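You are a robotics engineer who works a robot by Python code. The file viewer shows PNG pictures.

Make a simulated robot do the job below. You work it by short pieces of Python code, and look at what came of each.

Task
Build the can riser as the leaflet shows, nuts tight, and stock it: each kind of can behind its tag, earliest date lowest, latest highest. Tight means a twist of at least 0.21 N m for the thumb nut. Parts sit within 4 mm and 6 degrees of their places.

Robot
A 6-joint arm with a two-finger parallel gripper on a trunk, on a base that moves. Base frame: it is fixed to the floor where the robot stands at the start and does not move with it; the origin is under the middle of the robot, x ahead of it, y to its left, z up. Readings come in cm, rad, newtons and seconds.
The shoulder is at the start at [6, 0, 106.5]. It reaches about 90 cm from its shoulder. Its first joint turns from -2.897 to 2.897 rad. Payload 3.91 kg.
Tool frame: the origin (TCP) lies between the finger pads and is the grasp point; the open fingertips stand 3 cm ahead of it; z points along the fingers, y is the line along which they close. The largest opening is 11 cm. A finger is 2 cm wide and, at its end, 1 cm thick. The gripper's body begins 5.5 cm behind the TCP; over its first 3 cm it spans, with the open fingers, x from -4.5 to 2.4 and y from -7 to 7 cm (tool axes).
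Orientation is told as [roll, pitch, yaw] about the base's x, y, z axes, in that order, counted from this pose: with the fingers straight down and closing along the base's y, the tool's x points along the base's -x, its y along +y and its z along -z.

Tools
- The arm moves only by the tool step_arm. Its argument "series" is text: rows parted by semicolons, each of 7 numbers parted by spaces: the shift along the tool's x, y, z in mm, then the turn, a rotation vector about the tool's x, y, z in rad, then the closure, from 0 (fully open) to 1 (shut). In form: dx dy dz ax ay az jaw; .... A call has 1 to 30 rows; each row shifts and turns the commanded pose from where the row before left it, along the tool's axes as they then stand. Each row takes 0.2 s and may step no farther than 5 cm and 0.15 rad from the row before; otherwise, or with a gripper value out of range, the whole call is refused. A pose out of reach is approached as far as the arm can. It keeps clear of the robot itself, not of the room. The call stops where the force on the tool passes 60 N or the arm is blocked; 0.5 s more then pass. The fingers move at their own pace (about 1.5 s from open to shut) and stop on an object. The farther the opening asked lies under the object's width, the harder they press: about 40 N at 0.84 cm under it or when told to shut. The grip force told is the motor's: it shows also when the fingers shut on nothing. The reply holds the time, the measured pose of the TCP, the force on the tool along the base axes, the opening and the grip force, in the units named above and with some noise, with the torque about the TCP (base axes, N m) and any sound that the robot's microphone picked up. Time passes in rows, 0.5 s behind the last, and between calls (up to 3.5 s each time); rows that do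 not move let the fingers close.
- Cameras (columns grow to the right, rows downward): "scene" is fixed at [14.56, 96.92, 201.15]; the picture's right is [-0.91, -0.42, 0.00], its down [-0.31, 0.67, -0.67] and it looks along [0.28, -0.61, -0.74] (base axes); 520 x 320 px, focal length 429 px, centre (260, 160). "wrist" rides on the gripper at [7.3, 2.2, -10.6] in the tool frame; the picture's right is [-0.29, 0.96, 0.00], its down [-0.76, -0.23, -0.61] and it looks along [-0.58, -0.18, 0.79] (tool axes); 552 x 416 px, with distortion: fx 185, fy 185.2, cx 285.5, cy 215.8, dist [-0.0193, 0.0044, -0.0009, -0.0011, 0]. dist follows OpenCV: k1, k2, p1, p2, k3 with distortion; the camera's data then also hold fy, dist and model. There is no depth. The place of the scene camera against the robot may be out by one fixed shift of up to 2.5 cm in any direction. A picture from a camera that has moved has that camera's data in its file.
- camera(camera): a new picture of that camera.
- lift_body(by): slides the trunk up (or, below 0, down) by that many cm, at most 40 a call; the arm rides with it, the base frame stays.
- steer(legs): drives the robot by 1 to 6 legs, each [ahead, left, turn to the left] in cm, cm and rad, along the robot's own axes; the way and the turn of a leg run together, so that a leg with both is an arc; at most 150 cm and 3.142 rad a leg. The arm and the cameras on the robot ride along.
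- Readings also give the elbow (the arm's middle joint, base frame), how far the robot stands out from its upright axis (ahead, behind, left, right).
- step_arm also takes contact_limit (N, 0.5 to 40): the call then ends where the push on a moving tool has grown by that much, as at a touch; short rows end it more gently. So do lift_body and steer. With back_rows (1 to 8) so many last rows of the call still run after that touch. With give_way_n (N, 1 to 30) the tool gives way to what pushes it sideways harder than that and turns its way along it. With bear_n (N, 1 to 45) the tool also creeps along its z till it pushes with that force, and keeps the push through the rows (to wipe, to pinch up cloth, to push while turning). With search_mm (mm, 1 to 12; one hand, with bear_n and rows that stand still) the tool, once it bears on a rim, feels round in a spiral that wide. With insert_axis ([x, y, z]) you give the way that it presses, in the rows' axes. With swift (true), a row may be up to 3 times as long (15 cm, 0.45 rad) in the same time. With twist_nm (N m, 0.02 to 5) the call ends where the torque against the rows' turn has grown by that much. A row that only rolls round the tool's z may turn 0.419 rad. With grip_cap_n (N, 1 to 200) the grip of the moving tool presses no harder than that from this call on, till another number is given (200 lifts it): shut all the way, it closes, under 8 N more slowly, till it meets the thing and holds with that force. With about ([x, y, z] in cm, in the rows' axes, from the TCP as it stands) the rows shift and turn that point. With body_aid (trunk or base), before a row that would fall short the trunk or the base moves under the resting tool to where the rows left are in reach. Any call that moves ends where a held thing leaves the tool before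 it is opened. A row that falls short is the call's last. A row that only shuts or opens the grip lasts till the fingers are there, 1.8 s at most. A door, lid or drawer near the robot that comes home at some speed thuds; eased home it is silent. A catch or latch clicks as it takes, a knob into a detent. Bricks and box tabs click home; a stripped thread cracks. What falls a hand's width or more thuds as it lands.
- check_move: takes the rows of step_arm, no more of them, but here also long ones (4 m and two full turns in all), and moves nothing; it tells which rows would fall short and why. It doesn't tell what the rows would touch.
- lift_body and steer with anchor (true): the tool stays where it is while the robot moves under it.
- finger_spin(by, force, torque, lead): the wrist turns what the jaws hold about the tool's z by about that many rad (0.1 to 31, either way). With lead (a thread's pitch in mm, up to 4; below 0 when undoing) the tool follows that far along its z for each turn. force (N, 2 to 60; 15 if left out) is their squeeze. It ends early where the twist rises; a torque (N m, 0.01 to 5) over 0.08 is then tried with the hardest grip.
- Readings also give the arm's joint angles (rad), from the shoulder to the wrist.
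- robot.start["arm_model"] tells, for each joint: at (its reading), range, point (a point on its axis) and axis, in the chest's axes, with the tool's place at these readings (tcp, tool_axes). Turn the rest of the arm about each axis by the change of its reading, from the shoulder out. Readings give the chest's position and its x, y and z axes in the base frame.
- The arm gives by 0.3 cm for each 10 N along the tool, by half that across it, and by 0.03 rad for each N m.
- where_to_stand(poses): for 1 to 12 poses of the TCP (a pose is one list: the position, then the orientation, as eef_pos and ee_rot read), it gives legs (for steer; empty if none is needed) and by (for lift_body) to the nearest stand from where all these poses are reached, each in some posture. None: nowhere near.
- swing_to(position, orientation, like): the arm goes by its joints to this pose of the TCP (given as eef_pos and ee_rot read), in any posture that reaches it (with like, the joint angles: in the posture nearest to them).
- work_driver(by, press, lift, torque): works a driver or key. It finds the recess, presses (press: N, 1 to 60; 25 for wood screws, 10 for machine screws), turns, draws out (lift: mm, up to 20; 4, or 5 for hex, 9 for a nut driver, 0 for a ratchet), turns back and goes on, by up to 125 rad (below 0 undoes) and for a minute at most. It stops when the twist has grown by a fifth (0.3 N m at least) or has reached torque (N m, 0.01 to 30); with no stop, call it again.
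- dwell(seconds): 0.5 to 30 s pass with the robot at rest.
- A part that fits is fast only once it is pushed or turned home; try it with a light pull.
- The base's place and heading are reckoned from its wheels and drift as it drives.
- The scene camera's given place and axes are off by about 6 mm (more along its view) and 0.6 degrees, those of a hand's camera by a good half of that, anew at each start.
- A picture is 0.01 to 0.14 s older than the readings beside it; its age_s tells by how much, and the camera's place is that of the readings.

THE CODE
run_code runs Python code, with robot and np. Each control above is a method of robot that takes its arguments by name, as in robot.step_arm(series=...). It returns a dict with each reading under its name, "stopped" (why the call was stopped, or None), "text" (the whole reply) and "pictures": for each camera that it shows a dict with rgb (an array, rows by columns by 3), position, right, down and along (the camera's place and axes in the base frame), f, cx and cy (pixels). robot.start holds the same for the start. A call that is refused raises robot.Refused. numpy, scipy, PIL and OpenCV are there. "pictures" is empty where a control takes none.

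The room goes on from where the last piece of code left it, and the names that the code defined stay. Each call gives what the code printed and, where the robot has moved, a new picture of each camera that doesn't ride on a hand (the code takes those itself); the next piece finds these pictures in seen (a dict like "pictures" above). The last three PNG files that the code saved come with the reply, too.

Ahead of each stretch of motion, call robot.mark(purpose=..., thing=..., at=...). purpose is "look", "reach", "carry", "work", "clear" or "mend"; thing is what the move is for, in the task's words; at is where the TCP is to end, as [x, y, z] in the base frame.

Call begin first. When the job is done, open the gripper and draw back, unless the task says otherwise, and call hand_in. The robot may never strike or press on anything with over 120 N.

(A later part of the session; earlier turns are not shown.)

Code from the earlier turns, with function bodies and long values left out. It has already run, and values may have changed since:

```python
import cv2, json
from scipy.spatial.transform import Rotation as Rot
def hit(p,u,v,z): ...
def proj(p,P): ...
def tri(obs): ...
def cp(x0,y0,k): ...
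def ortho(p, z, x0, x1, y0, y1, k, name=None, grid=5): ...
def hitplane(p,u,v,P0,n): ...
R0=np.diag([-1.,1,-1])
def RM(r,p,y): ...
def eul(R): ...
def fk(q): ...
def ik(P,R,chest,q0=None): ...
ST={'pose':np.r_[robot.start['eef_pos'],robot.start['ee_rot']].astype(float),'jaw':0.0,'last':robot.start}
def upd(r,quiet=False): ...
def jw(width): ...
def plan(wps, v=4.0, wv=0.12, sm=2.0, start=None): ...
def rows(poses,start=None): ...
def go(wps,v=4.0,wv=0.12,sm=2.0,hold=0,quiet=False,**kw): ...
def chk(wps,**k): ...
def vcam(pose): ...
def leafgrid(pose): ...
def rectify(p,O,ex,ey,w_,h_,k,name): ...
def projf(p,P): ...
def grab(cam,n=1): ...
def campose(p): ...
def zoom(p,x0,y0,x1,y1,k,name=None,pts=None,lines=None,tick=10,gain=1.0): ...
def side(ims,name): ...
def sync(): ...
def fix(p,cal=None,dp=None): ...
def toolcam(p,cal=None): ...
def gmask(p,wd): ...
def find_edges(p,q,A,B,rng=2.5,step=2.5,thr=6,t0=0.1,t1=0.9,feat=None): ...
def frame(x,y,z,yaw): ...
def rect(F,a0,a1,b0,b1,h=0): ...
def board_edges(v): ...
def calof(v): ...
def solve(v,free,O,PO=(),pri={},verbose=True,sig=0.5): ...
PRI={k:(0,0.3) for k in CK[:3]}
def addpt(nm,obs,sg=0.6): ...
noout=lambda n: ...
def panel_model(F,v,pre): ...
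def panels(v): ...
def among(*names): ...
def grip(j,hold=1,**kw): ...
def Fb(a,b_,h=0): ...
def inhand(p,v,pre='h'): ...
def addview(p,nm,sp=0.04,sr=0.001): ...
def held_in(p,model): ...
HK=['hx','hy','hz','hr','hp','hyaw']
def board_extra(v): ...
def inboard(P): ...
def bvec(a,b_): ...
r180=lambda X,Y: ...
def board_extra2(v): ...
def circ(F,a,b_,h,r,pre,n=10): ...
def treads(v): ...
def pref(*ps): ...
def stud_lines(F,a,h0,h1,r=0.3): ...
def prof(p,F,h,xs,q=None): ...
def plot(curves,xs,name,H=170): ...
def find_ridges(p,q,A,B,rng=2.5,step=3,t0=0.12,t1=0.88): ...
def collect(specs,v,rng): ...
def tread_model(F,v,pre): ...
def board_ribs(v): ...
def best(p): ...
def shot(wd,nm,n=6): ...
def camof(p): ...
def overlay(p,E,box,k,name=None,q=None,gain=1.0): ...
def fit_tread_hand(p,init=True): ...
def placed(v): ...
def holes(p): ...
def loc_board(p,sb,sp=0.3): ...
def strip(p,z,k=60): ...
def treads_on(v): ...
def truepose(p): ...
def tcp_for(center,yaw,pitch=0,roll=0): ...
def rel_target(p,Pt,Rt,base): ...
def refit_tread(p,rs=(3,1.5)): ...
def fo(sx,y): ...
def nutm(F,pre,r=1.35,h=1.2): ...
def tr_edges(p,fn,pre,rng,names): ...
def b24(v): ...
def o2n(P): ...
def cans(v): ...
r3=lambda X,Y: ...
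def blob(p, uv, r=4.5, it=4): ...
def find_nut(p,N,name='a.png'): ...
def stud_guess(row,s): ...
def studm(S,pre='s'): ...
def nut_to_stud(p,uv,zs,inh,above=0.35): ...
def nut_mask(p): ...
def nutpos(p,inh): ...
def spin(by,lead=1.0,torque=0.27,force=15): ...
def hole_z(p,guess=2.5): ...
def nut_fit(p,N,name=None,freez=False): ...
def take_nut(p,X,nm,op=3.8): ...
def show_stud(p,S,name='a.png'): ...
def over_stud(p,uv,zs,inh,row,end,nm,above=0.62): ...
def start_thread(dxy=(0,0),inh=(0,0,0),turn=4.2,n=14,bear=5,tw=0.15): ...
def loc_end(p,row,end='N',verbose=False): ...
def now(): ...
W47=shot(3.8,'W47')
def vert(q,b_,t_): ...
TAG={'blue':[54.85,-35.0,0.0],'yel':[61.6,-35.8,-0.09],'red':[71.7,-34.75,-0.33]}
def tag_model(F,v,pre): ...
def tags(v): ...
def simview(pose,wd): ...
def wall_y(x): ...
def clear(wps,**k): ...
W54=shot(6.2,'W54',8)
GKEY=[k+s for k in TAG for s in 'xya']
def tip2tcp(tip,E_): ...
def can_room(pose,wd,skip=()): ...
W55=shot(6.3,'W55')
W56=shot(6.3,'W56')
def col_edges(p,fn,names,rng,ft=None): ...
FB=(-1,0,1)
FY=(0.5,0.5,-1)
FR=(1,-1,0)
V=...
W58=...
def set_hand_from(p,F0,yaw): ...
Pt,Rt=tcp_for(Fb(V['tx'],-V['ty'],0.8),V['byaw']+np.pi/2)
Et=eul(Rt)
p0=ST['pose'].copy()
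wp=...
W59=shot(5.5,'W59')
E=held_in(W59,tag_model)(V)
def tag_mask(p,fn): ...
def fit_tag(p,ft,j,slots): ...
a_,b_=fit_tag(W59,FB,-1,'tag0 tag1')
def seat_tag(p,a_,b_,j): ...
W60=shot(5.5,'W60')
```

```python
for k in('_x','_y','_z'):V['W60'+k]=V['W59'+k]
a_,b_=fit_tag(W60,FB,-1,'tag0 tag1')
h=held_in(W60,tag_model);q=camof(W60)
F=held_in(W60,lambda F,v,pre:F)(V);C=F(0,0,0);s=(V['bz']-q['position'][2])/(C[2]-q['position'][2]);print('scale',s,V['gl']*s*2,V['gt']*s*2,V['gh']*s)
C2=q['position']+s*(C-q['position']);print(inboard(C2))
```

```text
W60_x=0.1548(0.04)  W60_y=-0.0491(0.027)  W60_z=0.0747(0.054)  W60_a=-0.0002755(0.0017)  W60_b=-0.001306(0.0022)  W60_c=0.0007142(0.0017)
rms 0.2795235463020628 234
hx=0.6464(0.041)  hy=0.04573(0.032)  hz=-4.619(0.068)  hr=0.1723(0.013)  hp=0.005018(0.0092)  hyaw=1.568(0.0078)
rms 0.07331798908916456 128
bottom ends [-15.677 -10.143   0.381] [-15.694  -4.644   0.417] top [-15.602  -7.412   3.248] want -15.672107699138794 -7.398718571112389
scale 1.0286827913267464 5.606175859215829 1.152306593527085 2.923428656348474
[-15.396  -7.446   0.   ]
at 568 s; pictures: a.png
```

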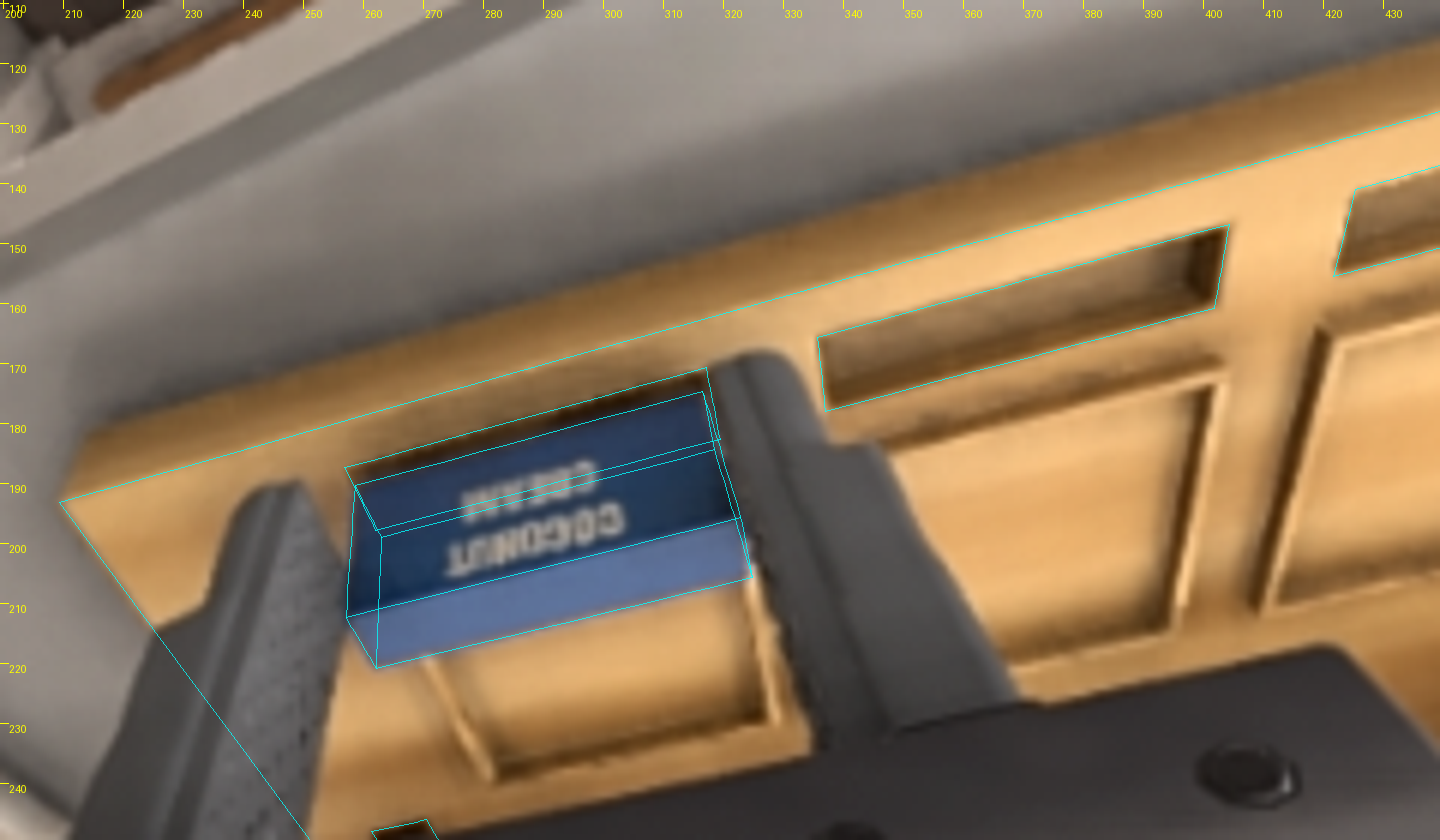

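```python
for k in('gl','gt','gh'):V[k]*=1.026
V['gz']=86.35
robot.mark(purpose='mend',thing='blue tag into the right slot',at=list(now()[:3]-[0.25,0,1]))
sync();p0=ST['pose'].copy();P=p0[:3]+bvec(-0.23,0.04);z0=p0[2]
r=go([(P[0],P[1],P[2]+0.1,*p0[3:],1,0.15),(P[0],P[1],P[2]-1.6,*p0[3:],1,0.35)],sm=1,contact_limit=6)
print(z0-now()[2])
W61=shot(5.5,'W61');zoom(W61,200,110,440,250,5,'a.png',gain=1.2)
```

```text
t 570.0 pos [41.26, 3.65, 92.14] rot [0.01, -0.146, -0.167] F [0.5, 0.4, 1.4] T [-0.04, -0.06, 0.0] w 5.51 gf 18.3 stop stopped in row 7: the force on the tool changed by as much as was asked; the commanded pose now lies on the row's line, as far along as the tool got
   > joints allow a turn about the tool's z of: [2.443, -3.491]
   > stopped in row 7: the force on the tool changed by as much as was asked; the commanded pose now lies on the row's line, as far along as the tool got
0.7854355567085918
at 570 s; pictures: scene, a.png
```

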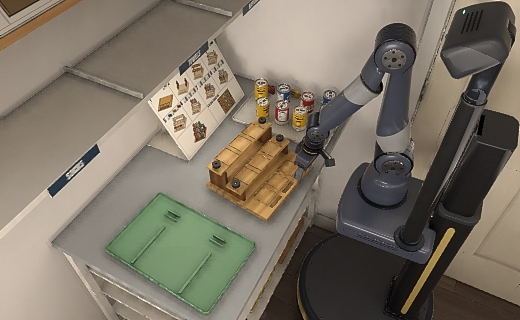

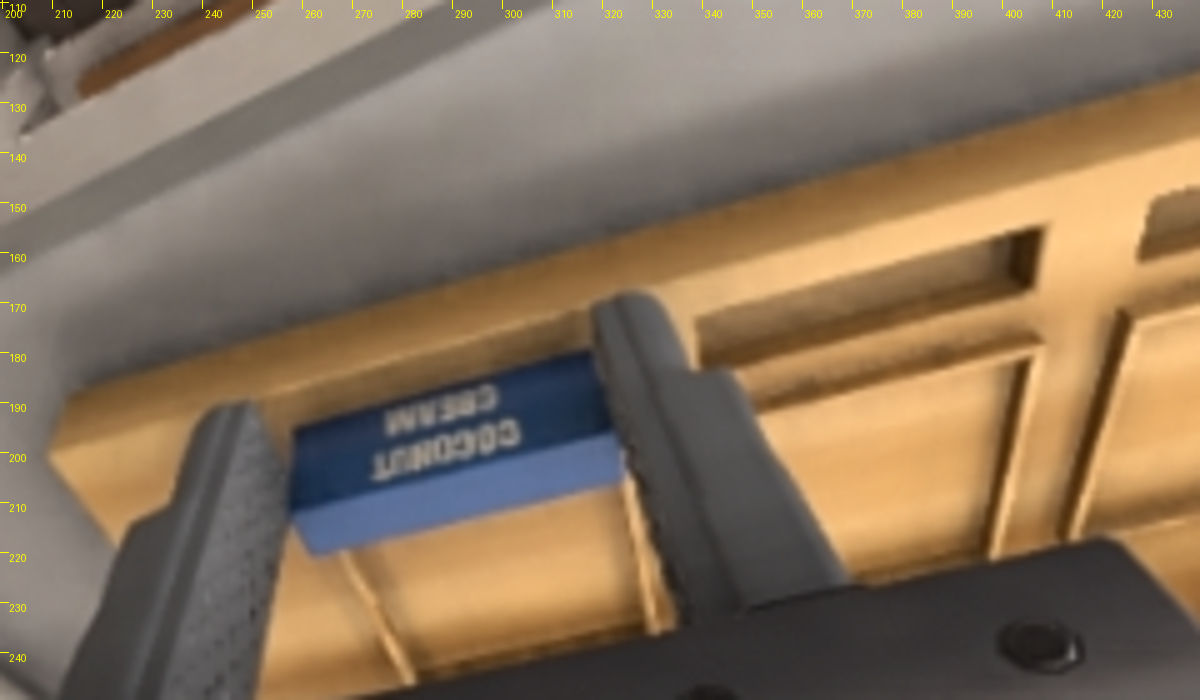

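```python
for k in('_x','_y','_z'):V['W61'+k]=V['W59'+k]
for rng in(3,1.5):
    O=collect([(W61,board_edges,pref('tag0 tag1'))],V,rng);V.update(solve(V,W61['ks'],O,(),PRI,verbose=False))
E={}
for i,ed in enumerate(rect(Fb,V['tx']-V['tw'],V['tx']+V['tw'],-V['tl'],V['tl'],-0.8)):E[i]=ed
overlay(W61,E,(330,140,430,195),12,'a.png')
for k in('W54','W55','W56','W47'):
    for s in('_x','_y','_z','_a','_b','_c'):PRI[k+s]=(0,0.1 if s[-1] in 'xyz' else 0.0015)
for k in TAG:V[k+'y']-=0.15
for rng in(2.5,1.5):
    O=col_edges(W56,tags,['bluetop0','bluetop1','bluev2',('bluebot2',0.05,0.7)],rng,FB)+col_edges(W56,tags,[('yeltop0',.45,.95),'yeltop1','yelbot2',('yelv3',0.05,0.4)],rng,FY)
    O+=col_edges(W55,tags,['bluetop0','bluetop1','bluev2','bluetop3'],rng,FB)+col_edges(W55,tags,['yeltop0','yeltop1','yeltop3','yelv3','yelv2','yelbot2'],rng,FY)+col_edges(W55,tags,['redtop0','redtop1','redtop2'],rng,FR)
    O+=col_edges(W54,tags,['bluetop0','bluetop1','bluetop3'],rng,FB)+col_edges(W54,tags,['yeltop0','yeltop1'],rng,FY)+col_edges(W54,tags,['redtop0','redtop1','redtop2'],rng,FR)
    O+=col_edges(W47,tags,['redv0','redbot3',('redtop0',.05,.35),('redbot2',.7,.95)],rng*2.5,FR)
    V=solve(V,GKEY+['gz','gh']+W54['ks']+W55['ks']+W56['ks']+W47['ks'],O,(),PRI,verbose=False)
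print({k:round(V[k],3) for k in GKEY+['gz','gh','gl','gt']})
for th,yo,ya in((0.3,0.45,1),(0.35,0.45,1),(0.3,0.6,1),(0.27,0.5,0.5)):
    a=V['yela']*ya;E_=[0,-th,-np.pi/2+a];G_=tip2tcp([V['yelx']-yo*np.sin(a),V['yely']+yo*np.cos(a),88.25],E_);print('yel',th,yo,can_room([*G_,*E_],6.5))
for th,yo in((0.25,0.4),(0.28,0.4),(0.3,0.3)):
    a=V['reda'];E_=[0,-th,-np.pi/2+a];G_=tip2tcp([V['redx']-yo*np.sin(a),V['redy']+yo*np.cos(a),88.25],E_);print('red',th,yo,can_room([*G_,*E_],6.5))
```

```text
{'bluex': np.float64(54.873), 'bluey': np.float64(-35.459), 'bluea': np.float64(-0.006), 'yelx': np.float64(61.545), 'yely': np.float64(-36.419), 'yela': np.float64(-0.172), 'redx': np.float64(71.768), 'redy': np.float64(-34.932), 'reda': np.float64(-0.333), 'gz': np.float64(86.307), 'gh': np.float64(2.9), 'gl': np.float64(2.796), 'gt': np.float64(0.575)}
yel 0.3 0.45 ({'bMAR': 0.66, 'rFEB': 0.84}, 0.39)
yel 0.35 0.45 ({'yAUG': 1.88, 'bMAR': 0.41, 'rFEB': 0.6}, 0.86)
yel 0.3 0.6 ({'bMAR': 0.66, 'rFEB': 0.82}, 0.54)
yel 0.27 0.5 ({'bMAR': 0.8, 'rFEB': 0.92}, 0.75)
red 0.25 0.4 ({'yAUG': 0.83, 'bMAR': 1.33}, 0.59)
red 0.28 0.4 ({'yAUG': 0.65, 'bMAR': 1.31}, 0.86)
red 0.3 0.3 ({'yAUG': 0.61, 'bMAR': 1.28}, 0.94)
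at 570 s; pictures: a.png
```

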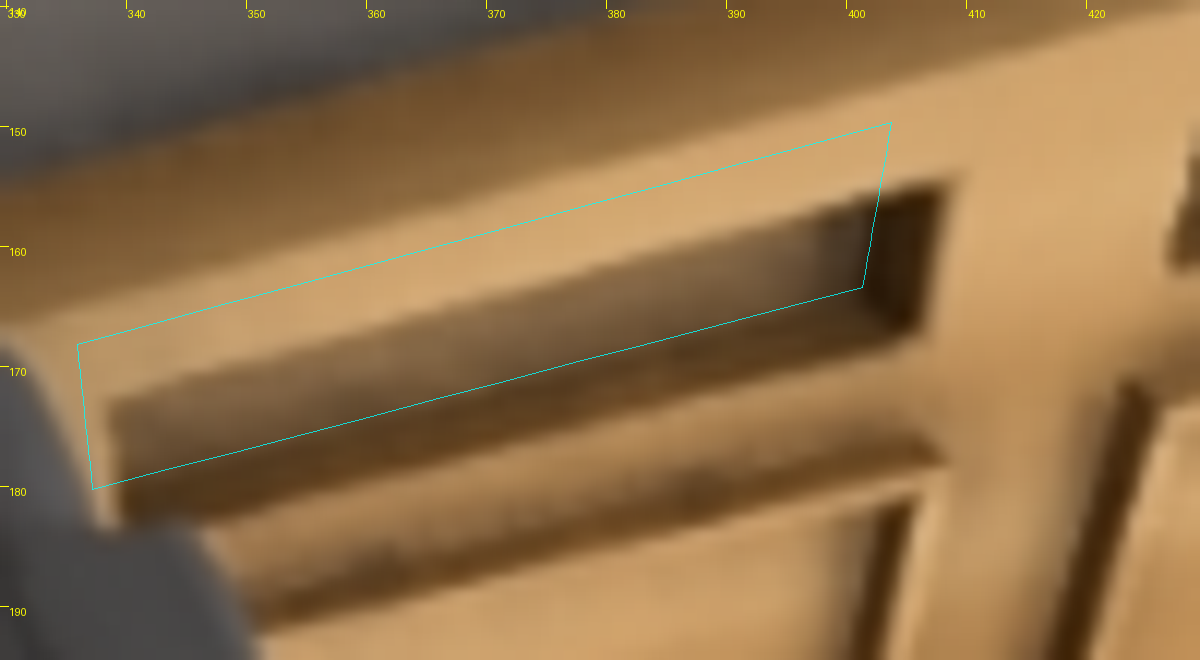

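```python
sync();p0=ST['pose'].copy()
robot.mark(purpose='clear',thing='blue tag',at=[p0[0],p0[1],99])
grip(jw(6.5),1)
a=V['yela']*0.75;Ey=[0,-0.31,-np.pi/2+a];yo=0.55
Gy=tip2tcp([V['yelx']-yo*np.sin(a),V['yely']+yo*np.cos(a),88.2],Ey);print(Gy,can_room([*Gy,*Ey],6.5))
H=Gy+[0,0,2.2]
wp=[(p0[0],p0[1],97,*p0[3:],jw(6.5),2.5),(46,-6,102,0,-0.17,-0.5,jw(6.5)),(58,-27,102,0,-0.27,-1.5,jw(6.5)),(H[0],H[1]+0.9,99,*Ey,jw(6.5))]
clear(wp);print([can_room(p,6.5) for p in plan(wp)[-6:]])
robot.mark(purpose='reach',thing='yellow tag',at=list(Gy))
go(wp,v=4.5,wv=0.14,quiet=True)
r=go([(H[0],H[1],96,*Ey,jw(6.5),2.5),(*H,*Ey,jw(6.5),1.5)],v=2.5,sm=1,contact_limit=5)
W62=shot(6.5,'W62');print(W62['tcp'])
overlay(W62,tags(V),(220,130,400,250),7,'a.png',gain=1.5)
```

```text
t 570.5 pos [41.3, 3.65, 92.19] rot [0.01, -0.146, -0.168] F [0.7, 0.2, 0.2] T [0.01, 0.0, -0.04] w 6.5 gf 0.0 stop None
   > mean force: [-0.3, 0.25, 0.3]
   > joints allow a turn about the tool's z of: [2.443, -3.491]
[ 61.733 -34.966  91.057] ({'yAUG': 1.98, 'bMAR': 0.56, 'rFEB': 0.65}, 0.88)
rows 18 wall room 1.8 body lowest 97.7
[({}, 11.38), ({}, 9.74), ({}, 7.84), ({}, 5.36), ({'bMAR': 1.92}, 2.72), ({}, 1.78)]
t 577.8 pos [61.7, -35.0, 93.54] rot [0.005, -0.31, -1.701] F [0.4, -0.7, 0.5] T [0.0, -0.02, -0.01] w 6.5 gf 0.0 stop None
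   > joints allow a turn about the tool's z of: [1.571, -4.363]
(array([ 61.658, -34.941,  93.404]), array([ 0.004, -0.308, -1.702]))
at 578 s; pictures: scene, a.png
```

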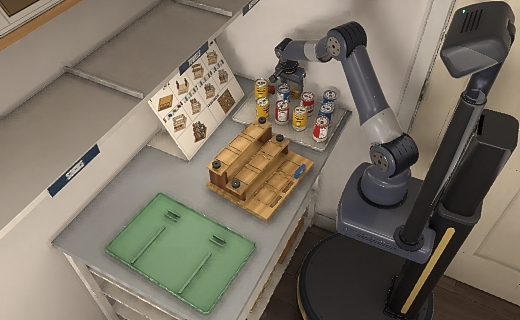

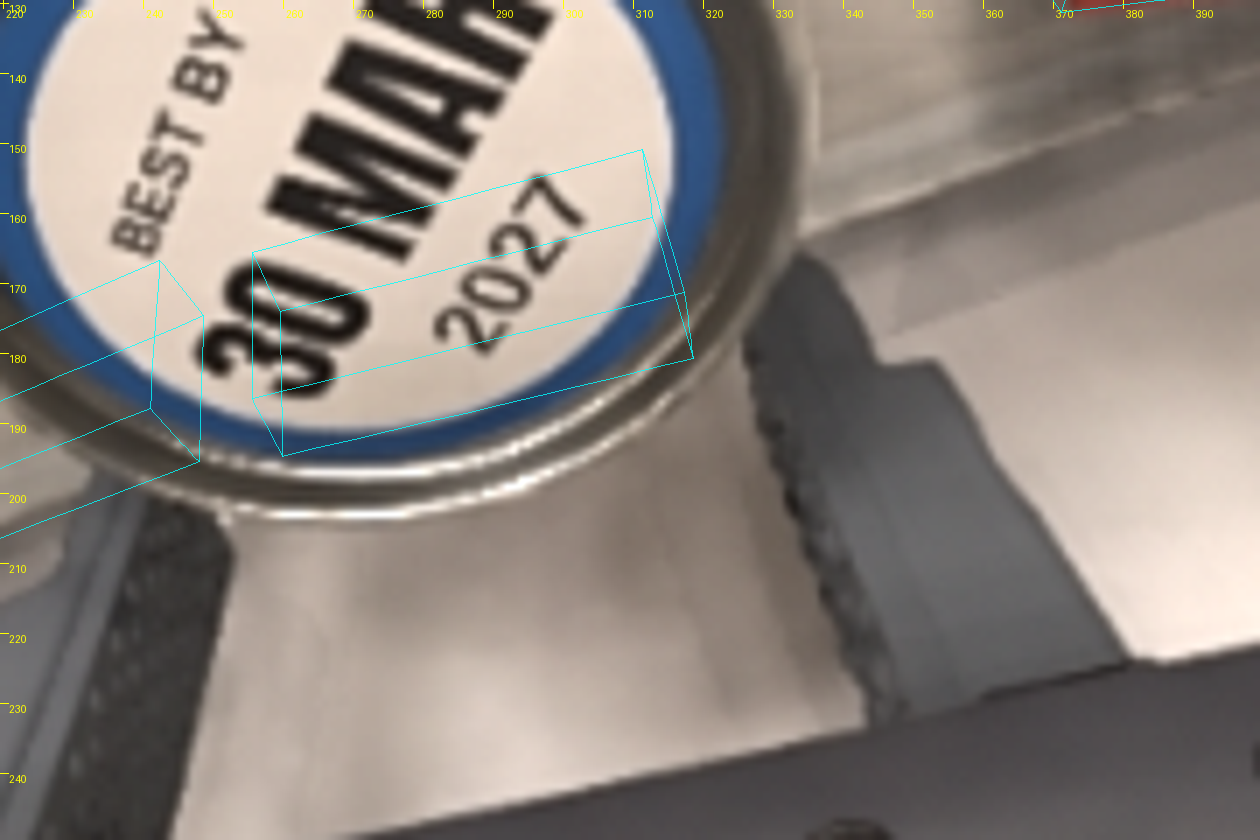

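```python
p0=ST['pose'].copy();d=Gy-W62['tcp'][0]
r=go([(*(p0[:3]+[0.7*d[0],0.7*d[1],d[2]]),*p0[3:],jw(6.5),0.45)],sm=1,contact_limit=3.5)
print(now())
if not r['stopped']:
    grip(1.0,1,grip_cap_n=20)
    W63=shot(5.5,'W63');print(W63['tcp'])
```

```text
t 579.5 pos [61.8, -35.12, 91.22] rot [0.005, -0.31, -1.703] F [-0.1, 0.3, -0.6] T [0.0, 0.02, 0.01] w 6.5 gf 0.0 stop None
   > joints allow a turn about the tool's z of: [1.571, -4.363]
[ 61.746 -35.063  91.04    0.004  -0.308  -1.703]
t 580.5 pos [61.84, -35.1, 91.25] rot [0.003, -0.31, -1.701] F [1.0, 0.2, -1.4] T [-0.03, 0.02, 0.0] w 5.54 gf 17.2 stop None
   > mean force: [-0.16, -0.29, 0.35]
   > joints allow a turn about the tool's z of: [1.571, -4.363]
(array([ 61.739, -34.964,  91.079]), array([ 0.001, -0.307, -1.703]))
at 581 s; pictures: scene
```

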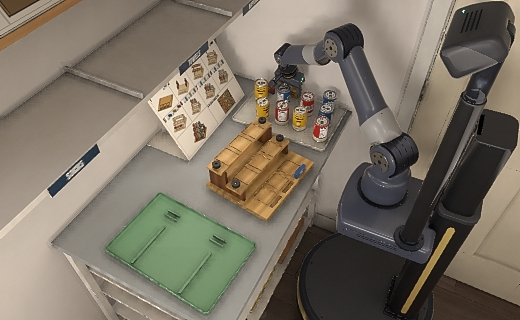

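```python
def carry_tag(p,key,j,thing,via):
    P,R=truepose(p);a=p['tcp'][1][2]+np.pi/2;u=np.array([np.cos(a),np.sin(a),0]);C=np.array([V[key+'x'],V[key+'y'],V['gz']]);C=C+u*((P-C)@u)
    set_hand_from(p,C,a)
    Pt,Rt=tcp_for(Fb(V['tx']-0.1,j*V['ty']+0.04,0.8),V['byaw']+np.pi/2);Et=eul(Rt);print(Pt,Et)
    p0=ST['pose'].copy()
    wp=[(p0[0],p0[1]+0.15,94,*p0[3:],1,2),(p0[0],p0[1]+1.3,via[0],*p0[3:],1,3),(via[1],via[2],102,0,p0[4],-1.4,1),(Pt[0]+2,Pt[1]-6,101.5,*Et,1),(Pt[0],Pt[1],96.5,*Et,1),(*Pt,*Et,1,2)]
    clear(wp);chk(wp)
    robot.mark(purpose='carry',thing=thing,at=list(Pt-[0,0,1.6]))
    go(wp,v=4,wv=0.14)
carry_tag(W63,'yel',0,'yellow tag into the middle slot',(101.5,57,-26))
W64=shot(5.55,'W64');print(W64['tcp'])
for k in('_x','_y','_z'):V['W64'+k]=V['W59'+k]
a_,b_=fit_tag(W64,FY,0,'tag1')
```

```text
in hand [-0.043 -0.004 -4.992] [0.307 0.001 1.571]
[42.584 11.061 93.566] [ 0.001 -0.307 -0.172]
rows 23 wall room 0.9 body lowest 95.9
23 every row is in reach
t 585.7 pos [42.64, 11.16, 93.64] rot [-0.003, -0.31, -0.173] F [-0.5, 0.5, 0.7] T [0.0, 0.03, 0.02] w 5.54 gf 17.0 stop None
   > joints allow a turn about the tool's z of: [1.745, -4.014]
(array([42.642, 11.207, 93.564]), array([-0.002, -0.307, -0.174]))
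W64_x=0.1077(0.04)  W64_y=-0.08866(0.025)  W64_z=0.02817(0.04)  W64_a=-0.0002437(0.0018)  W64_b=-0.000306(0.002)  W64_c=0.001064(0.0024)
rms 0.31846171141167035 114
hx=-0.1574(0.039)  hy=0.01416(0.032)  hz=-4.982(0.068)  hr=0.3241(0.014)  hp=-0.003456(0.011)  hyaw=1.561(0.0099)
rms 0.19324577932172737 123
bottom ends [-15.753  -2.623   0.791] [-15.702   2.877   0.814] top [-15.682   0.115   3.652] want -15.672107699138794 0.0
at 586 s; pictures: scene, a.png
```

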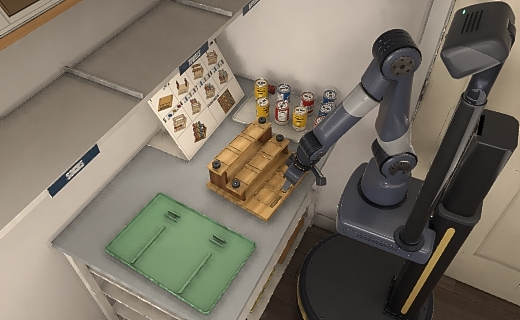

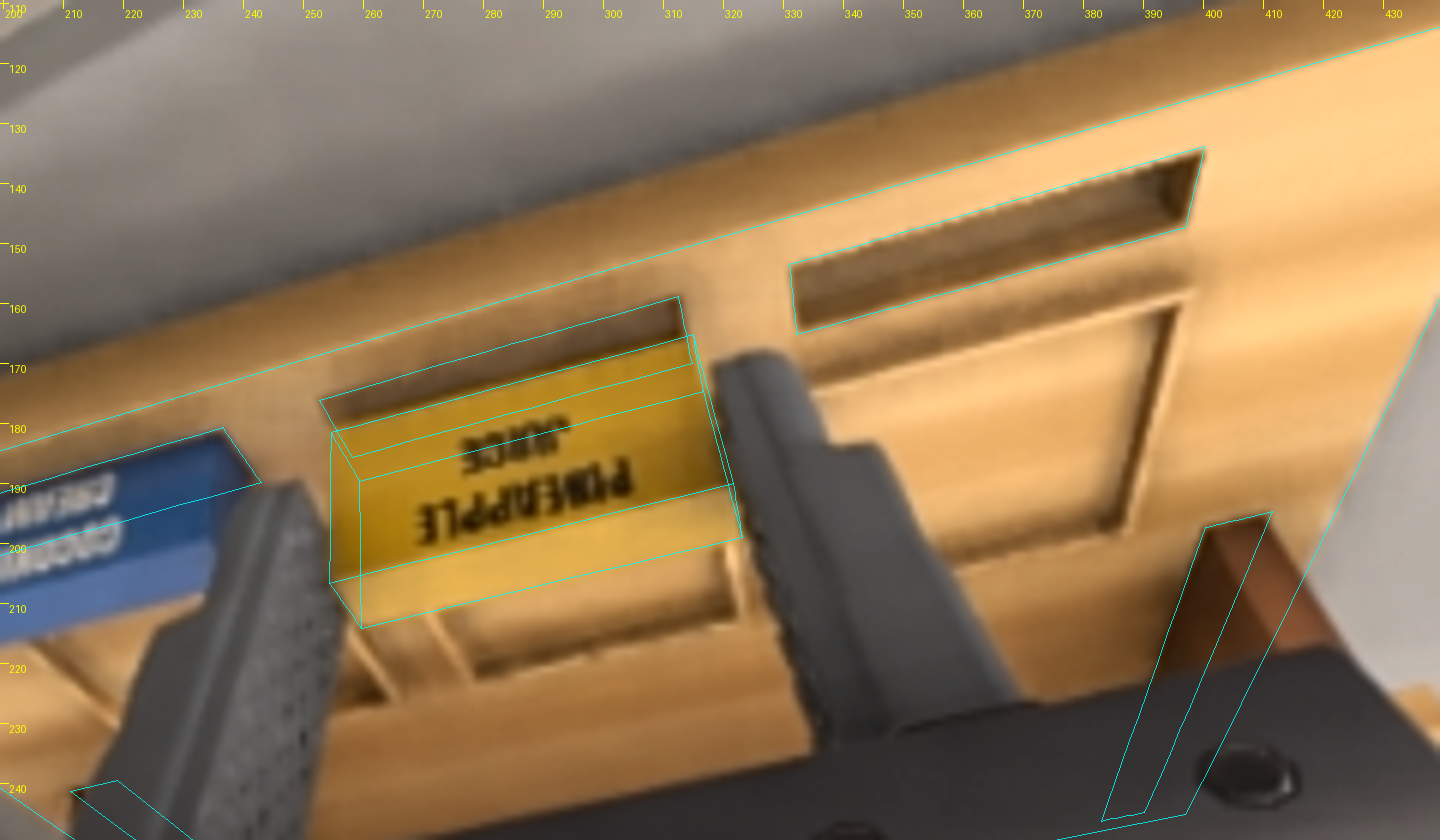

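```python
dep=seat_tag(W64,a_,b_,0)
W65=shot(5.55,'W65');zoom(W65,200,110,440,250,5,'a.png',gain=1.2)
```

```text
t 587.2 pos [42.78, 10.95, 92.91] rot [-0.005, -0.312, -0.16] F [0.8, 0.5, 0.7] T [-0.02, 0.05, 0.06] w 5.54 gf 17.6 stop stopped in row 5: the force on the tool changed by as much as was asked; the commanded pose now lies on the row's line, as far along as the tool got
   > joints allow a turn about the tool's z of: [1.745, -4.189]
   > stopped in row 5: the force on the tool changed by as much as was asked; the commanded pose now lies on the row's line, as far along as the tool got
depth -0.02211488830462116
at 587 s; pictures: scene, a.png
```

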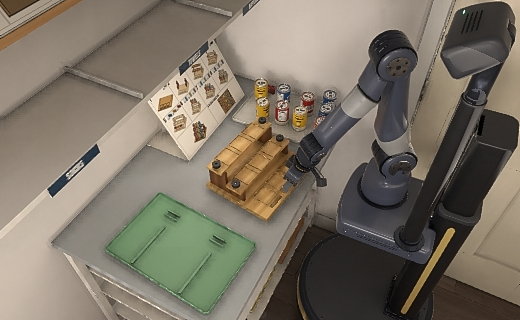

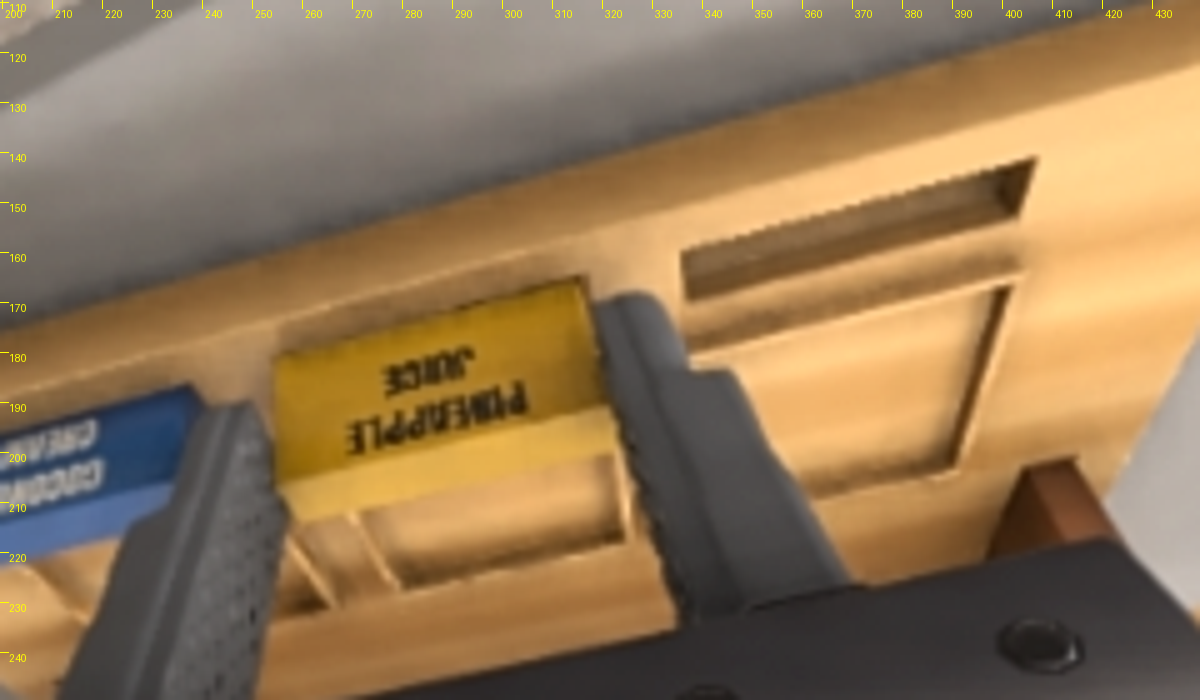

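```python
for k in('_x','_y','_z'):V['W65'+k]=V['W64'+k]
a_,b_=fit_tag(W65,FY,0,'tag1')
side([zoom(W65,245,170,275,195,25,gain=1.3),zoom(W65,298,155,328,180,25,gain=1.3)],'b.png')
```

```text
W65_x=-0.01826(0.042)  W65_y=-0.09782(0.026)  W65_z=0.02795(0.037)  W65_a=-0.0004831(0.002)  W65_b=-0.0003876(0.002)  W65_c=-0.0004867(0.0027)
rms 0.3501822842907363 93
hx=-0.1204(0.038)  hy=0.004527(0.031)  hz=-4.973(0.067)  hr=0.3118(0.014)  hp=-0.004479(0.0094)  hyaw=1.559(0.0079)
rms 0.09394758686850245 124
bottom ends [-15.731  -2.833   0.032] [-15.725   2.667   0.057] top [-15.722  -0.095   2.894] want -15.672107699138794 0.0
at 587 s; pictures: a.png, b.png
```

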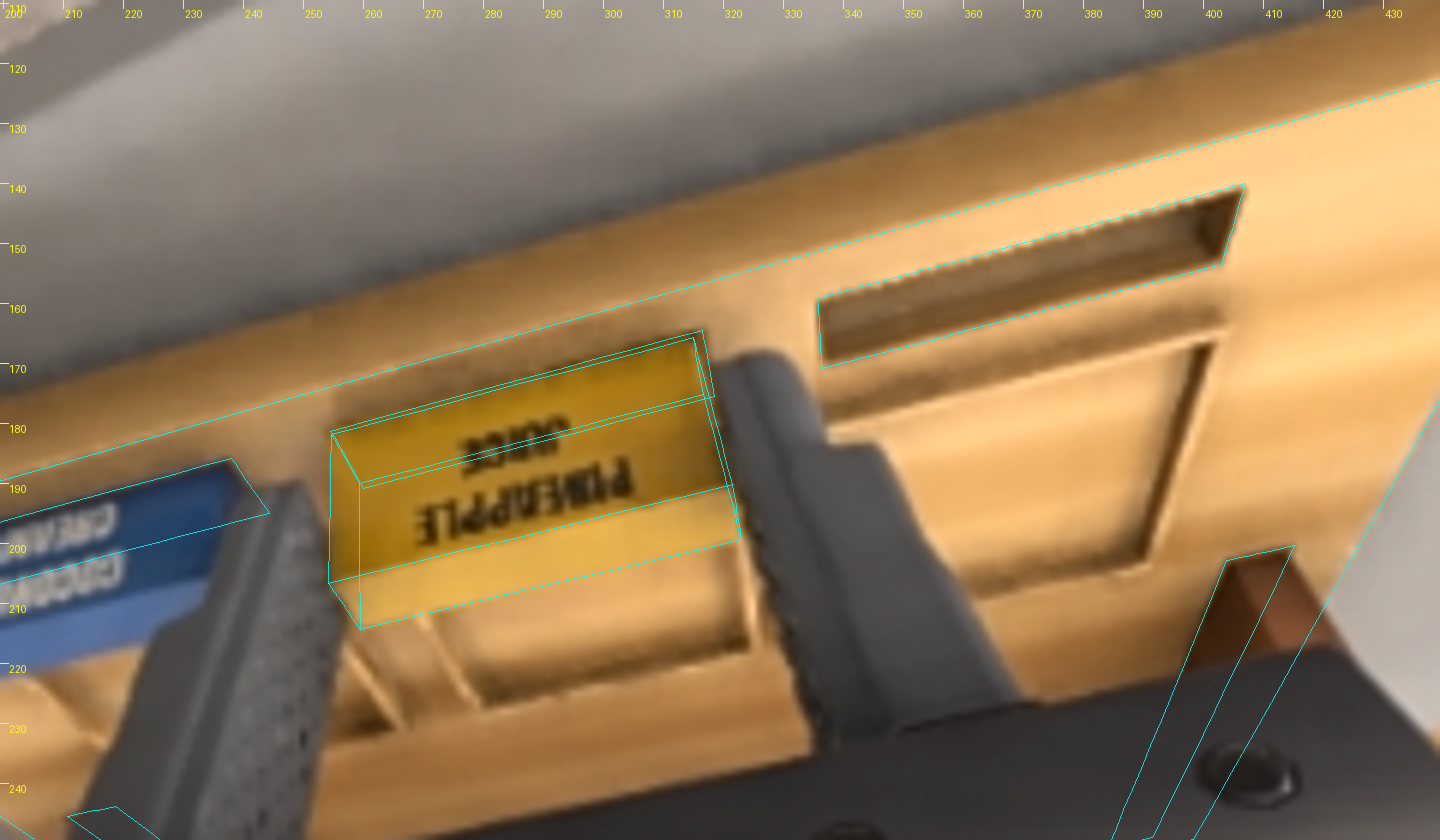

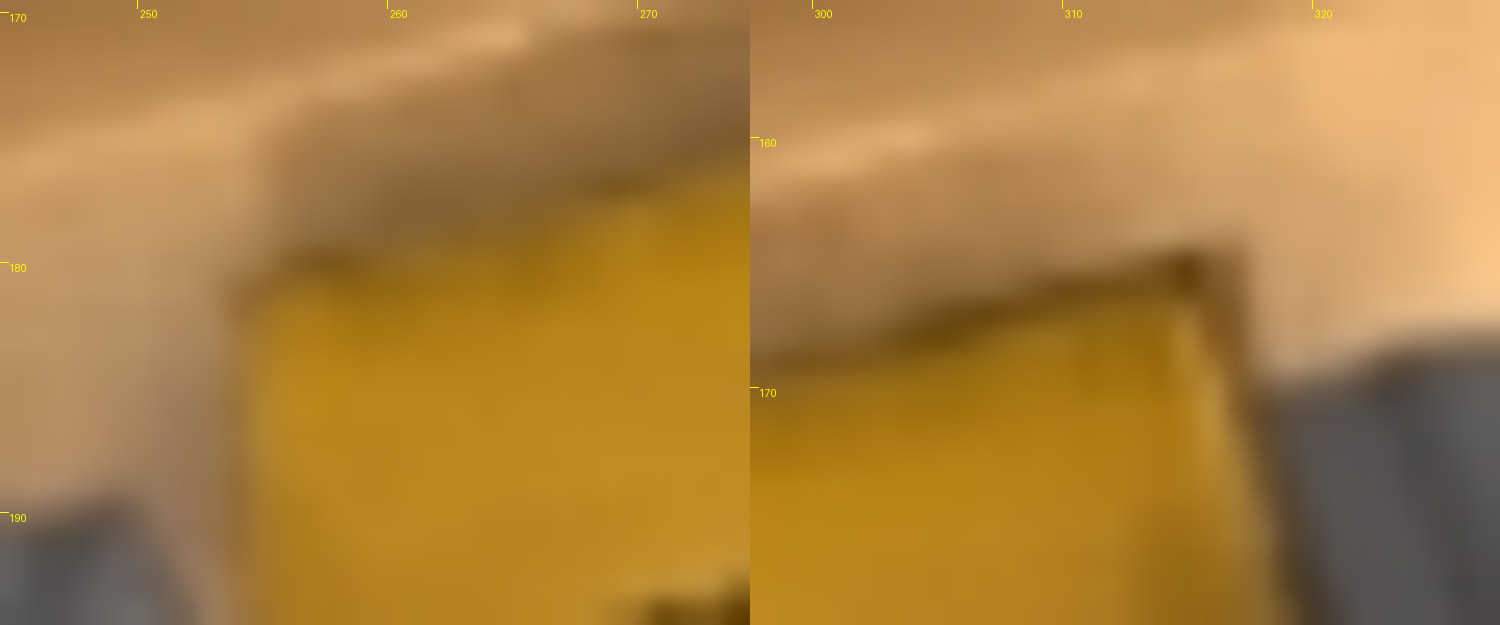

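```python
def slide_in(dx,dy,bear=4,n=4,still=3):
    sync();R=RM(*ST['pose'][3:6]);d=R.T@bvec(dx,dy)*10/n;ax=R.T@np.array([0,0,-1.])
    z0=ST['pose'][2]
    r=upd(robot.step_arm(series='; '.join(['%.3f %.3f %.3f 0 0 0 1'%tuple(d)]*n+['0 0 0 0 0 0 1']*still),bear_n=bear,insert_axis=[float(x) for x in ax]))
    sync();print('sank',z0-ST['pose'][2]);return r
robot.mark(purpose='mend',thing='yellow tag into the middle slot',at=list(now()[:3]-[0,0,0.8]))
r=slide_in(0.03,0.09)
W66=shot(5.55,'W66');zoom(W66,200,110,440,250,5,'a.png',gain=1.2)
```

```text
t 588.8 pos [42.78, 10.98, 92.88] rot [-0.009, -0.312, -0.16] F [0.4, -0.1, 3.7] T [-0.12, -0.02, 0.08] w 5.54 gf 17.4 stop None
   > mean force: [0.11, -1.2, 3.54]
   > joints allow a turn about the tool's z of: [1.745, -4.189]
sank 0.03052790861610788
at 589 s; pictures: scene, a.png
```

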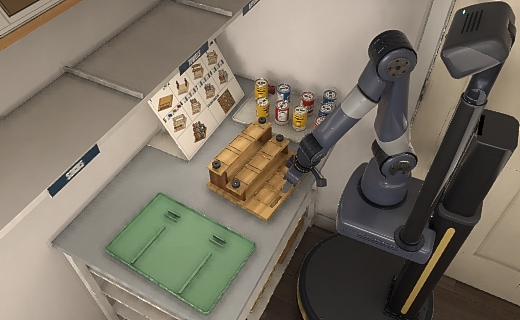

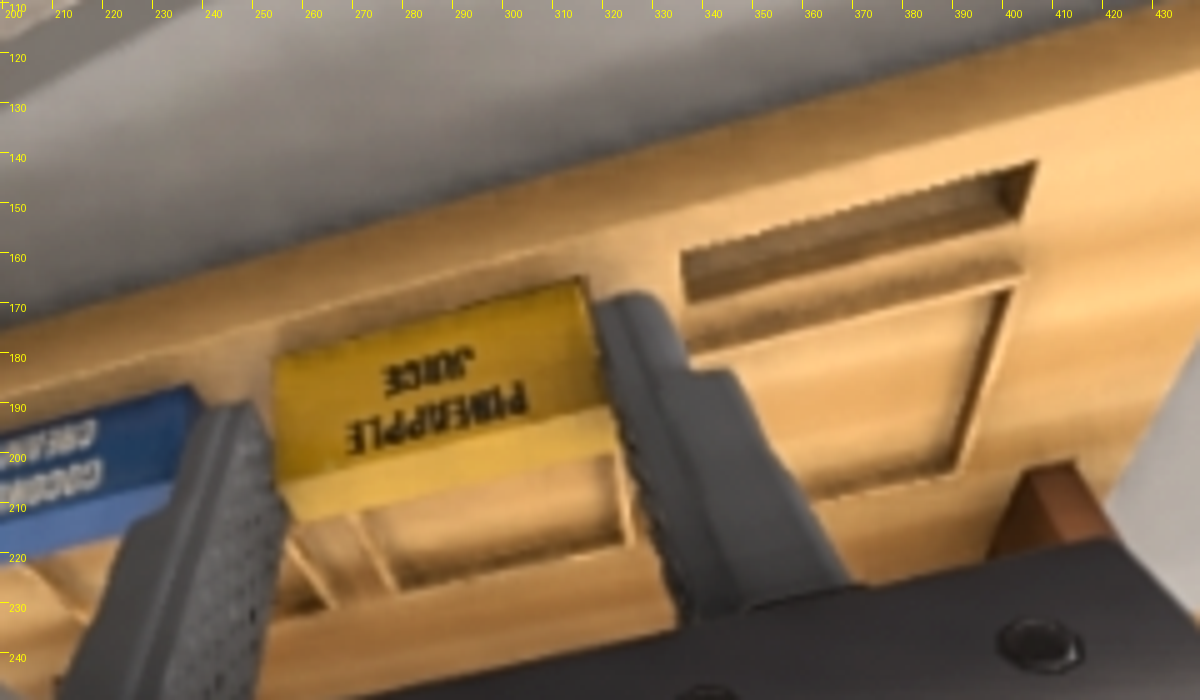

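```python
r=slide_in(0.02,0.16,bear=3)
W67=shot(5.55,'W67');zoom(W67,200,110,440,250,5,'a.png',gain=1.2)
```

```text
t 590.4 pos [42.93, 11.07, 92.83] rot [-0.011, -0.31, -0.16] F [-0.8, -2.5, 4.5] T [-0.19, 0.02, 0.08] w 5.54 gf 17.0 stop None
   > mean force: [-1.03, -2.64, 3.08]
   > joints allow a turn about the tool's z of: [1.745, -4.189]
sank 0.005995344804233582
at 590 s; pictures: scene, a.png
```

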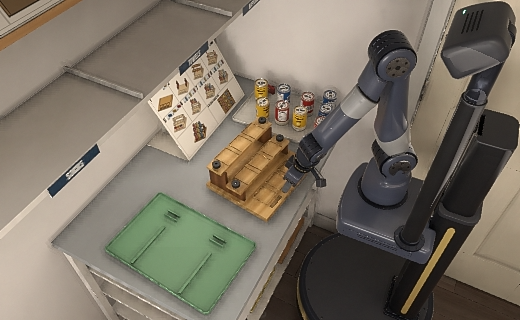

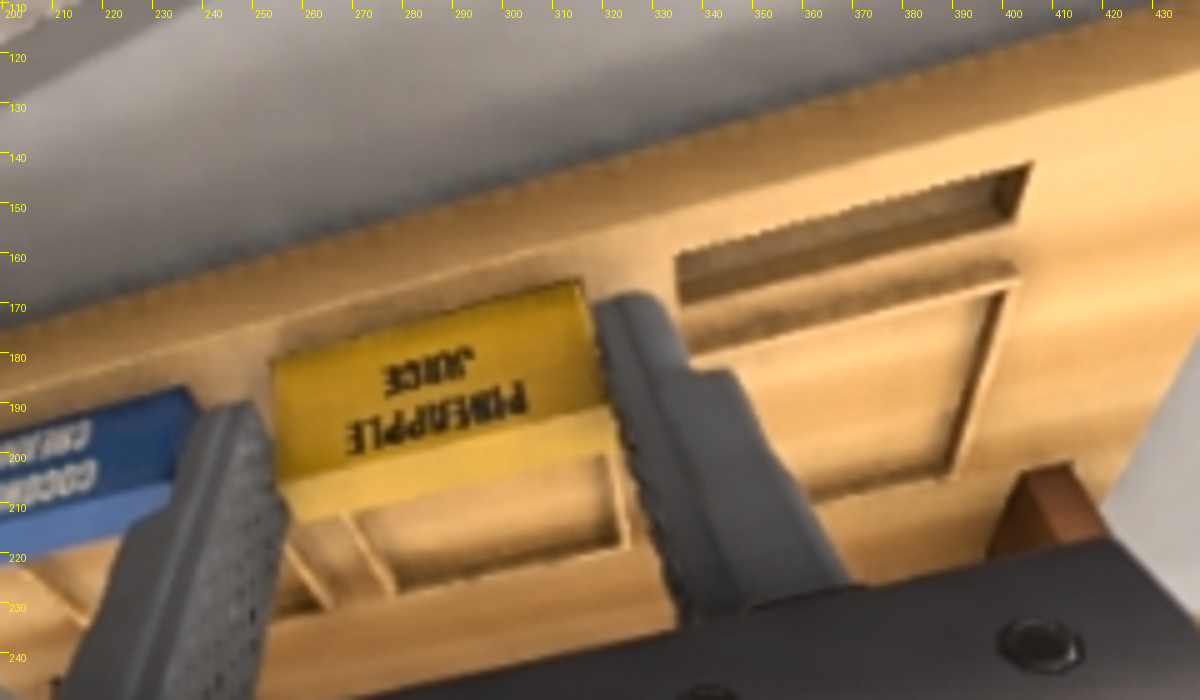

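```python
for k in('_x','_y','_z'):V['W67'+k]=V['W65'+k]
a_,b_=fit_tag(W67,FY,0,'tag1')
zoom(W67,245,155,325,195,18,'b.png',gain=1.3)
```

```text
W67_x=-0.0836(0.043)  W67_y=-0.07091(0.028)  W67_z=0.04748(0.038)  W67_a=-4.371e-05(0.002)  W67_b=-0.0003867(0.002)  W67_c=0.0002093(0.0027)
rms 0.3243688238493826 89
hx=-0.1166(0.038)  hy=-0.00213(0.031)  hz=-4.97(0.066)  hr=0.3087(0.014)  hp=-0.004821(0.0093)  hyaw=1.557(0.0078)
rms 0.09387744296835279 123
bottom ends [-15.737  -2.738   0.029] [-15.727   2.762   0.028] top [-15.728   0.012   2.878] want -15.672107699138794 0.0
at 590 s; pictures: a.png, b.png
```

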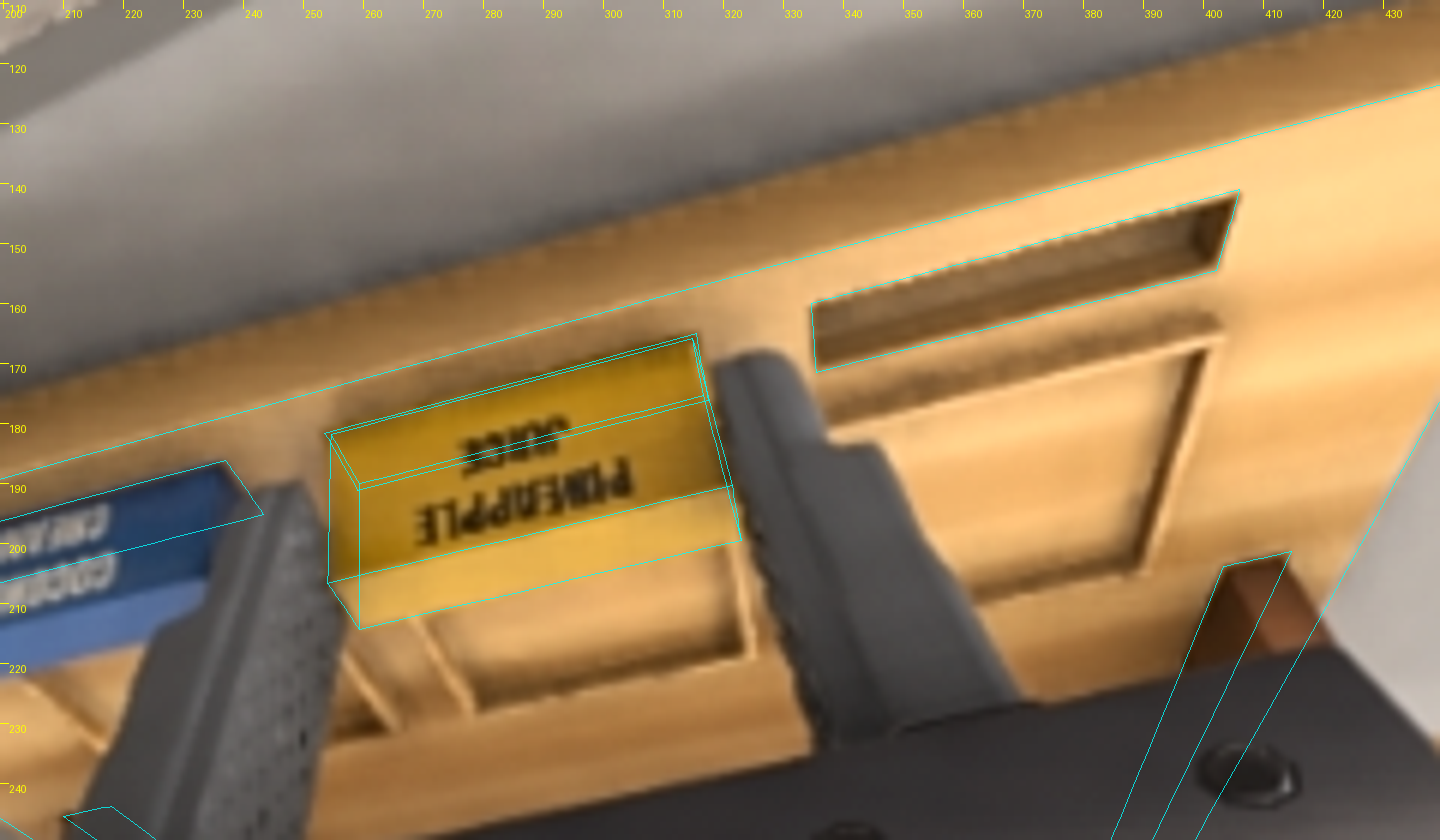

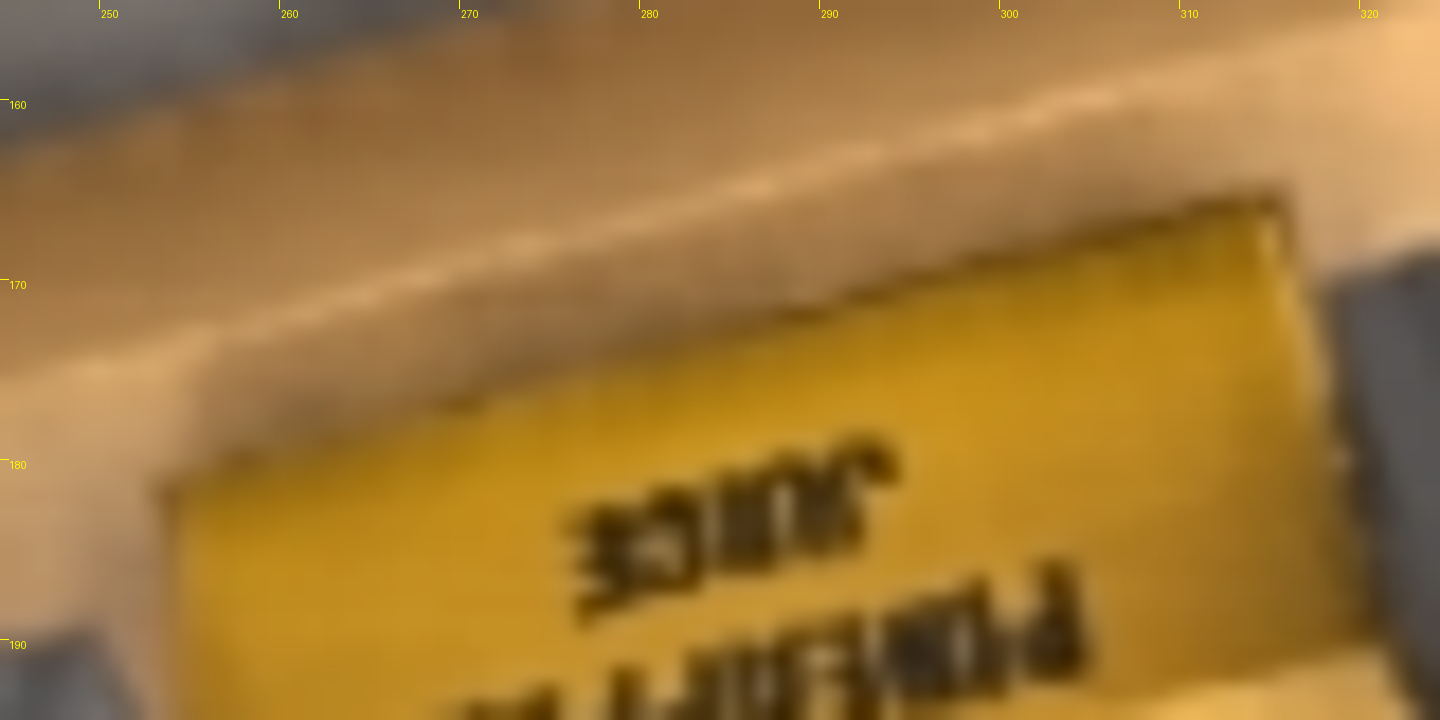

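```python
r=slide_in(0.17,-0.13,bear=3,still=4)
W68=shot(5.55,'W68');zoom(W68,200,110,440,250,5,'a.png',gain=1.2)
```

```text
t 592.2 pos [42.95, 11.05, 92.82] rot [-0.01, -0.307, -0.157] F [-2.4, -0.4, 2.9] T [-0.02, 0.15, 0.17] w 5.54 gf 16.7 stop None
   > mean force: [-3.06, -0.46, 2.05]
   > joints allow a turn about the tool's z of: [1.745, -4.189]
sank 0.019038298426494293
at 592 s; pictures: scene, a.png
```

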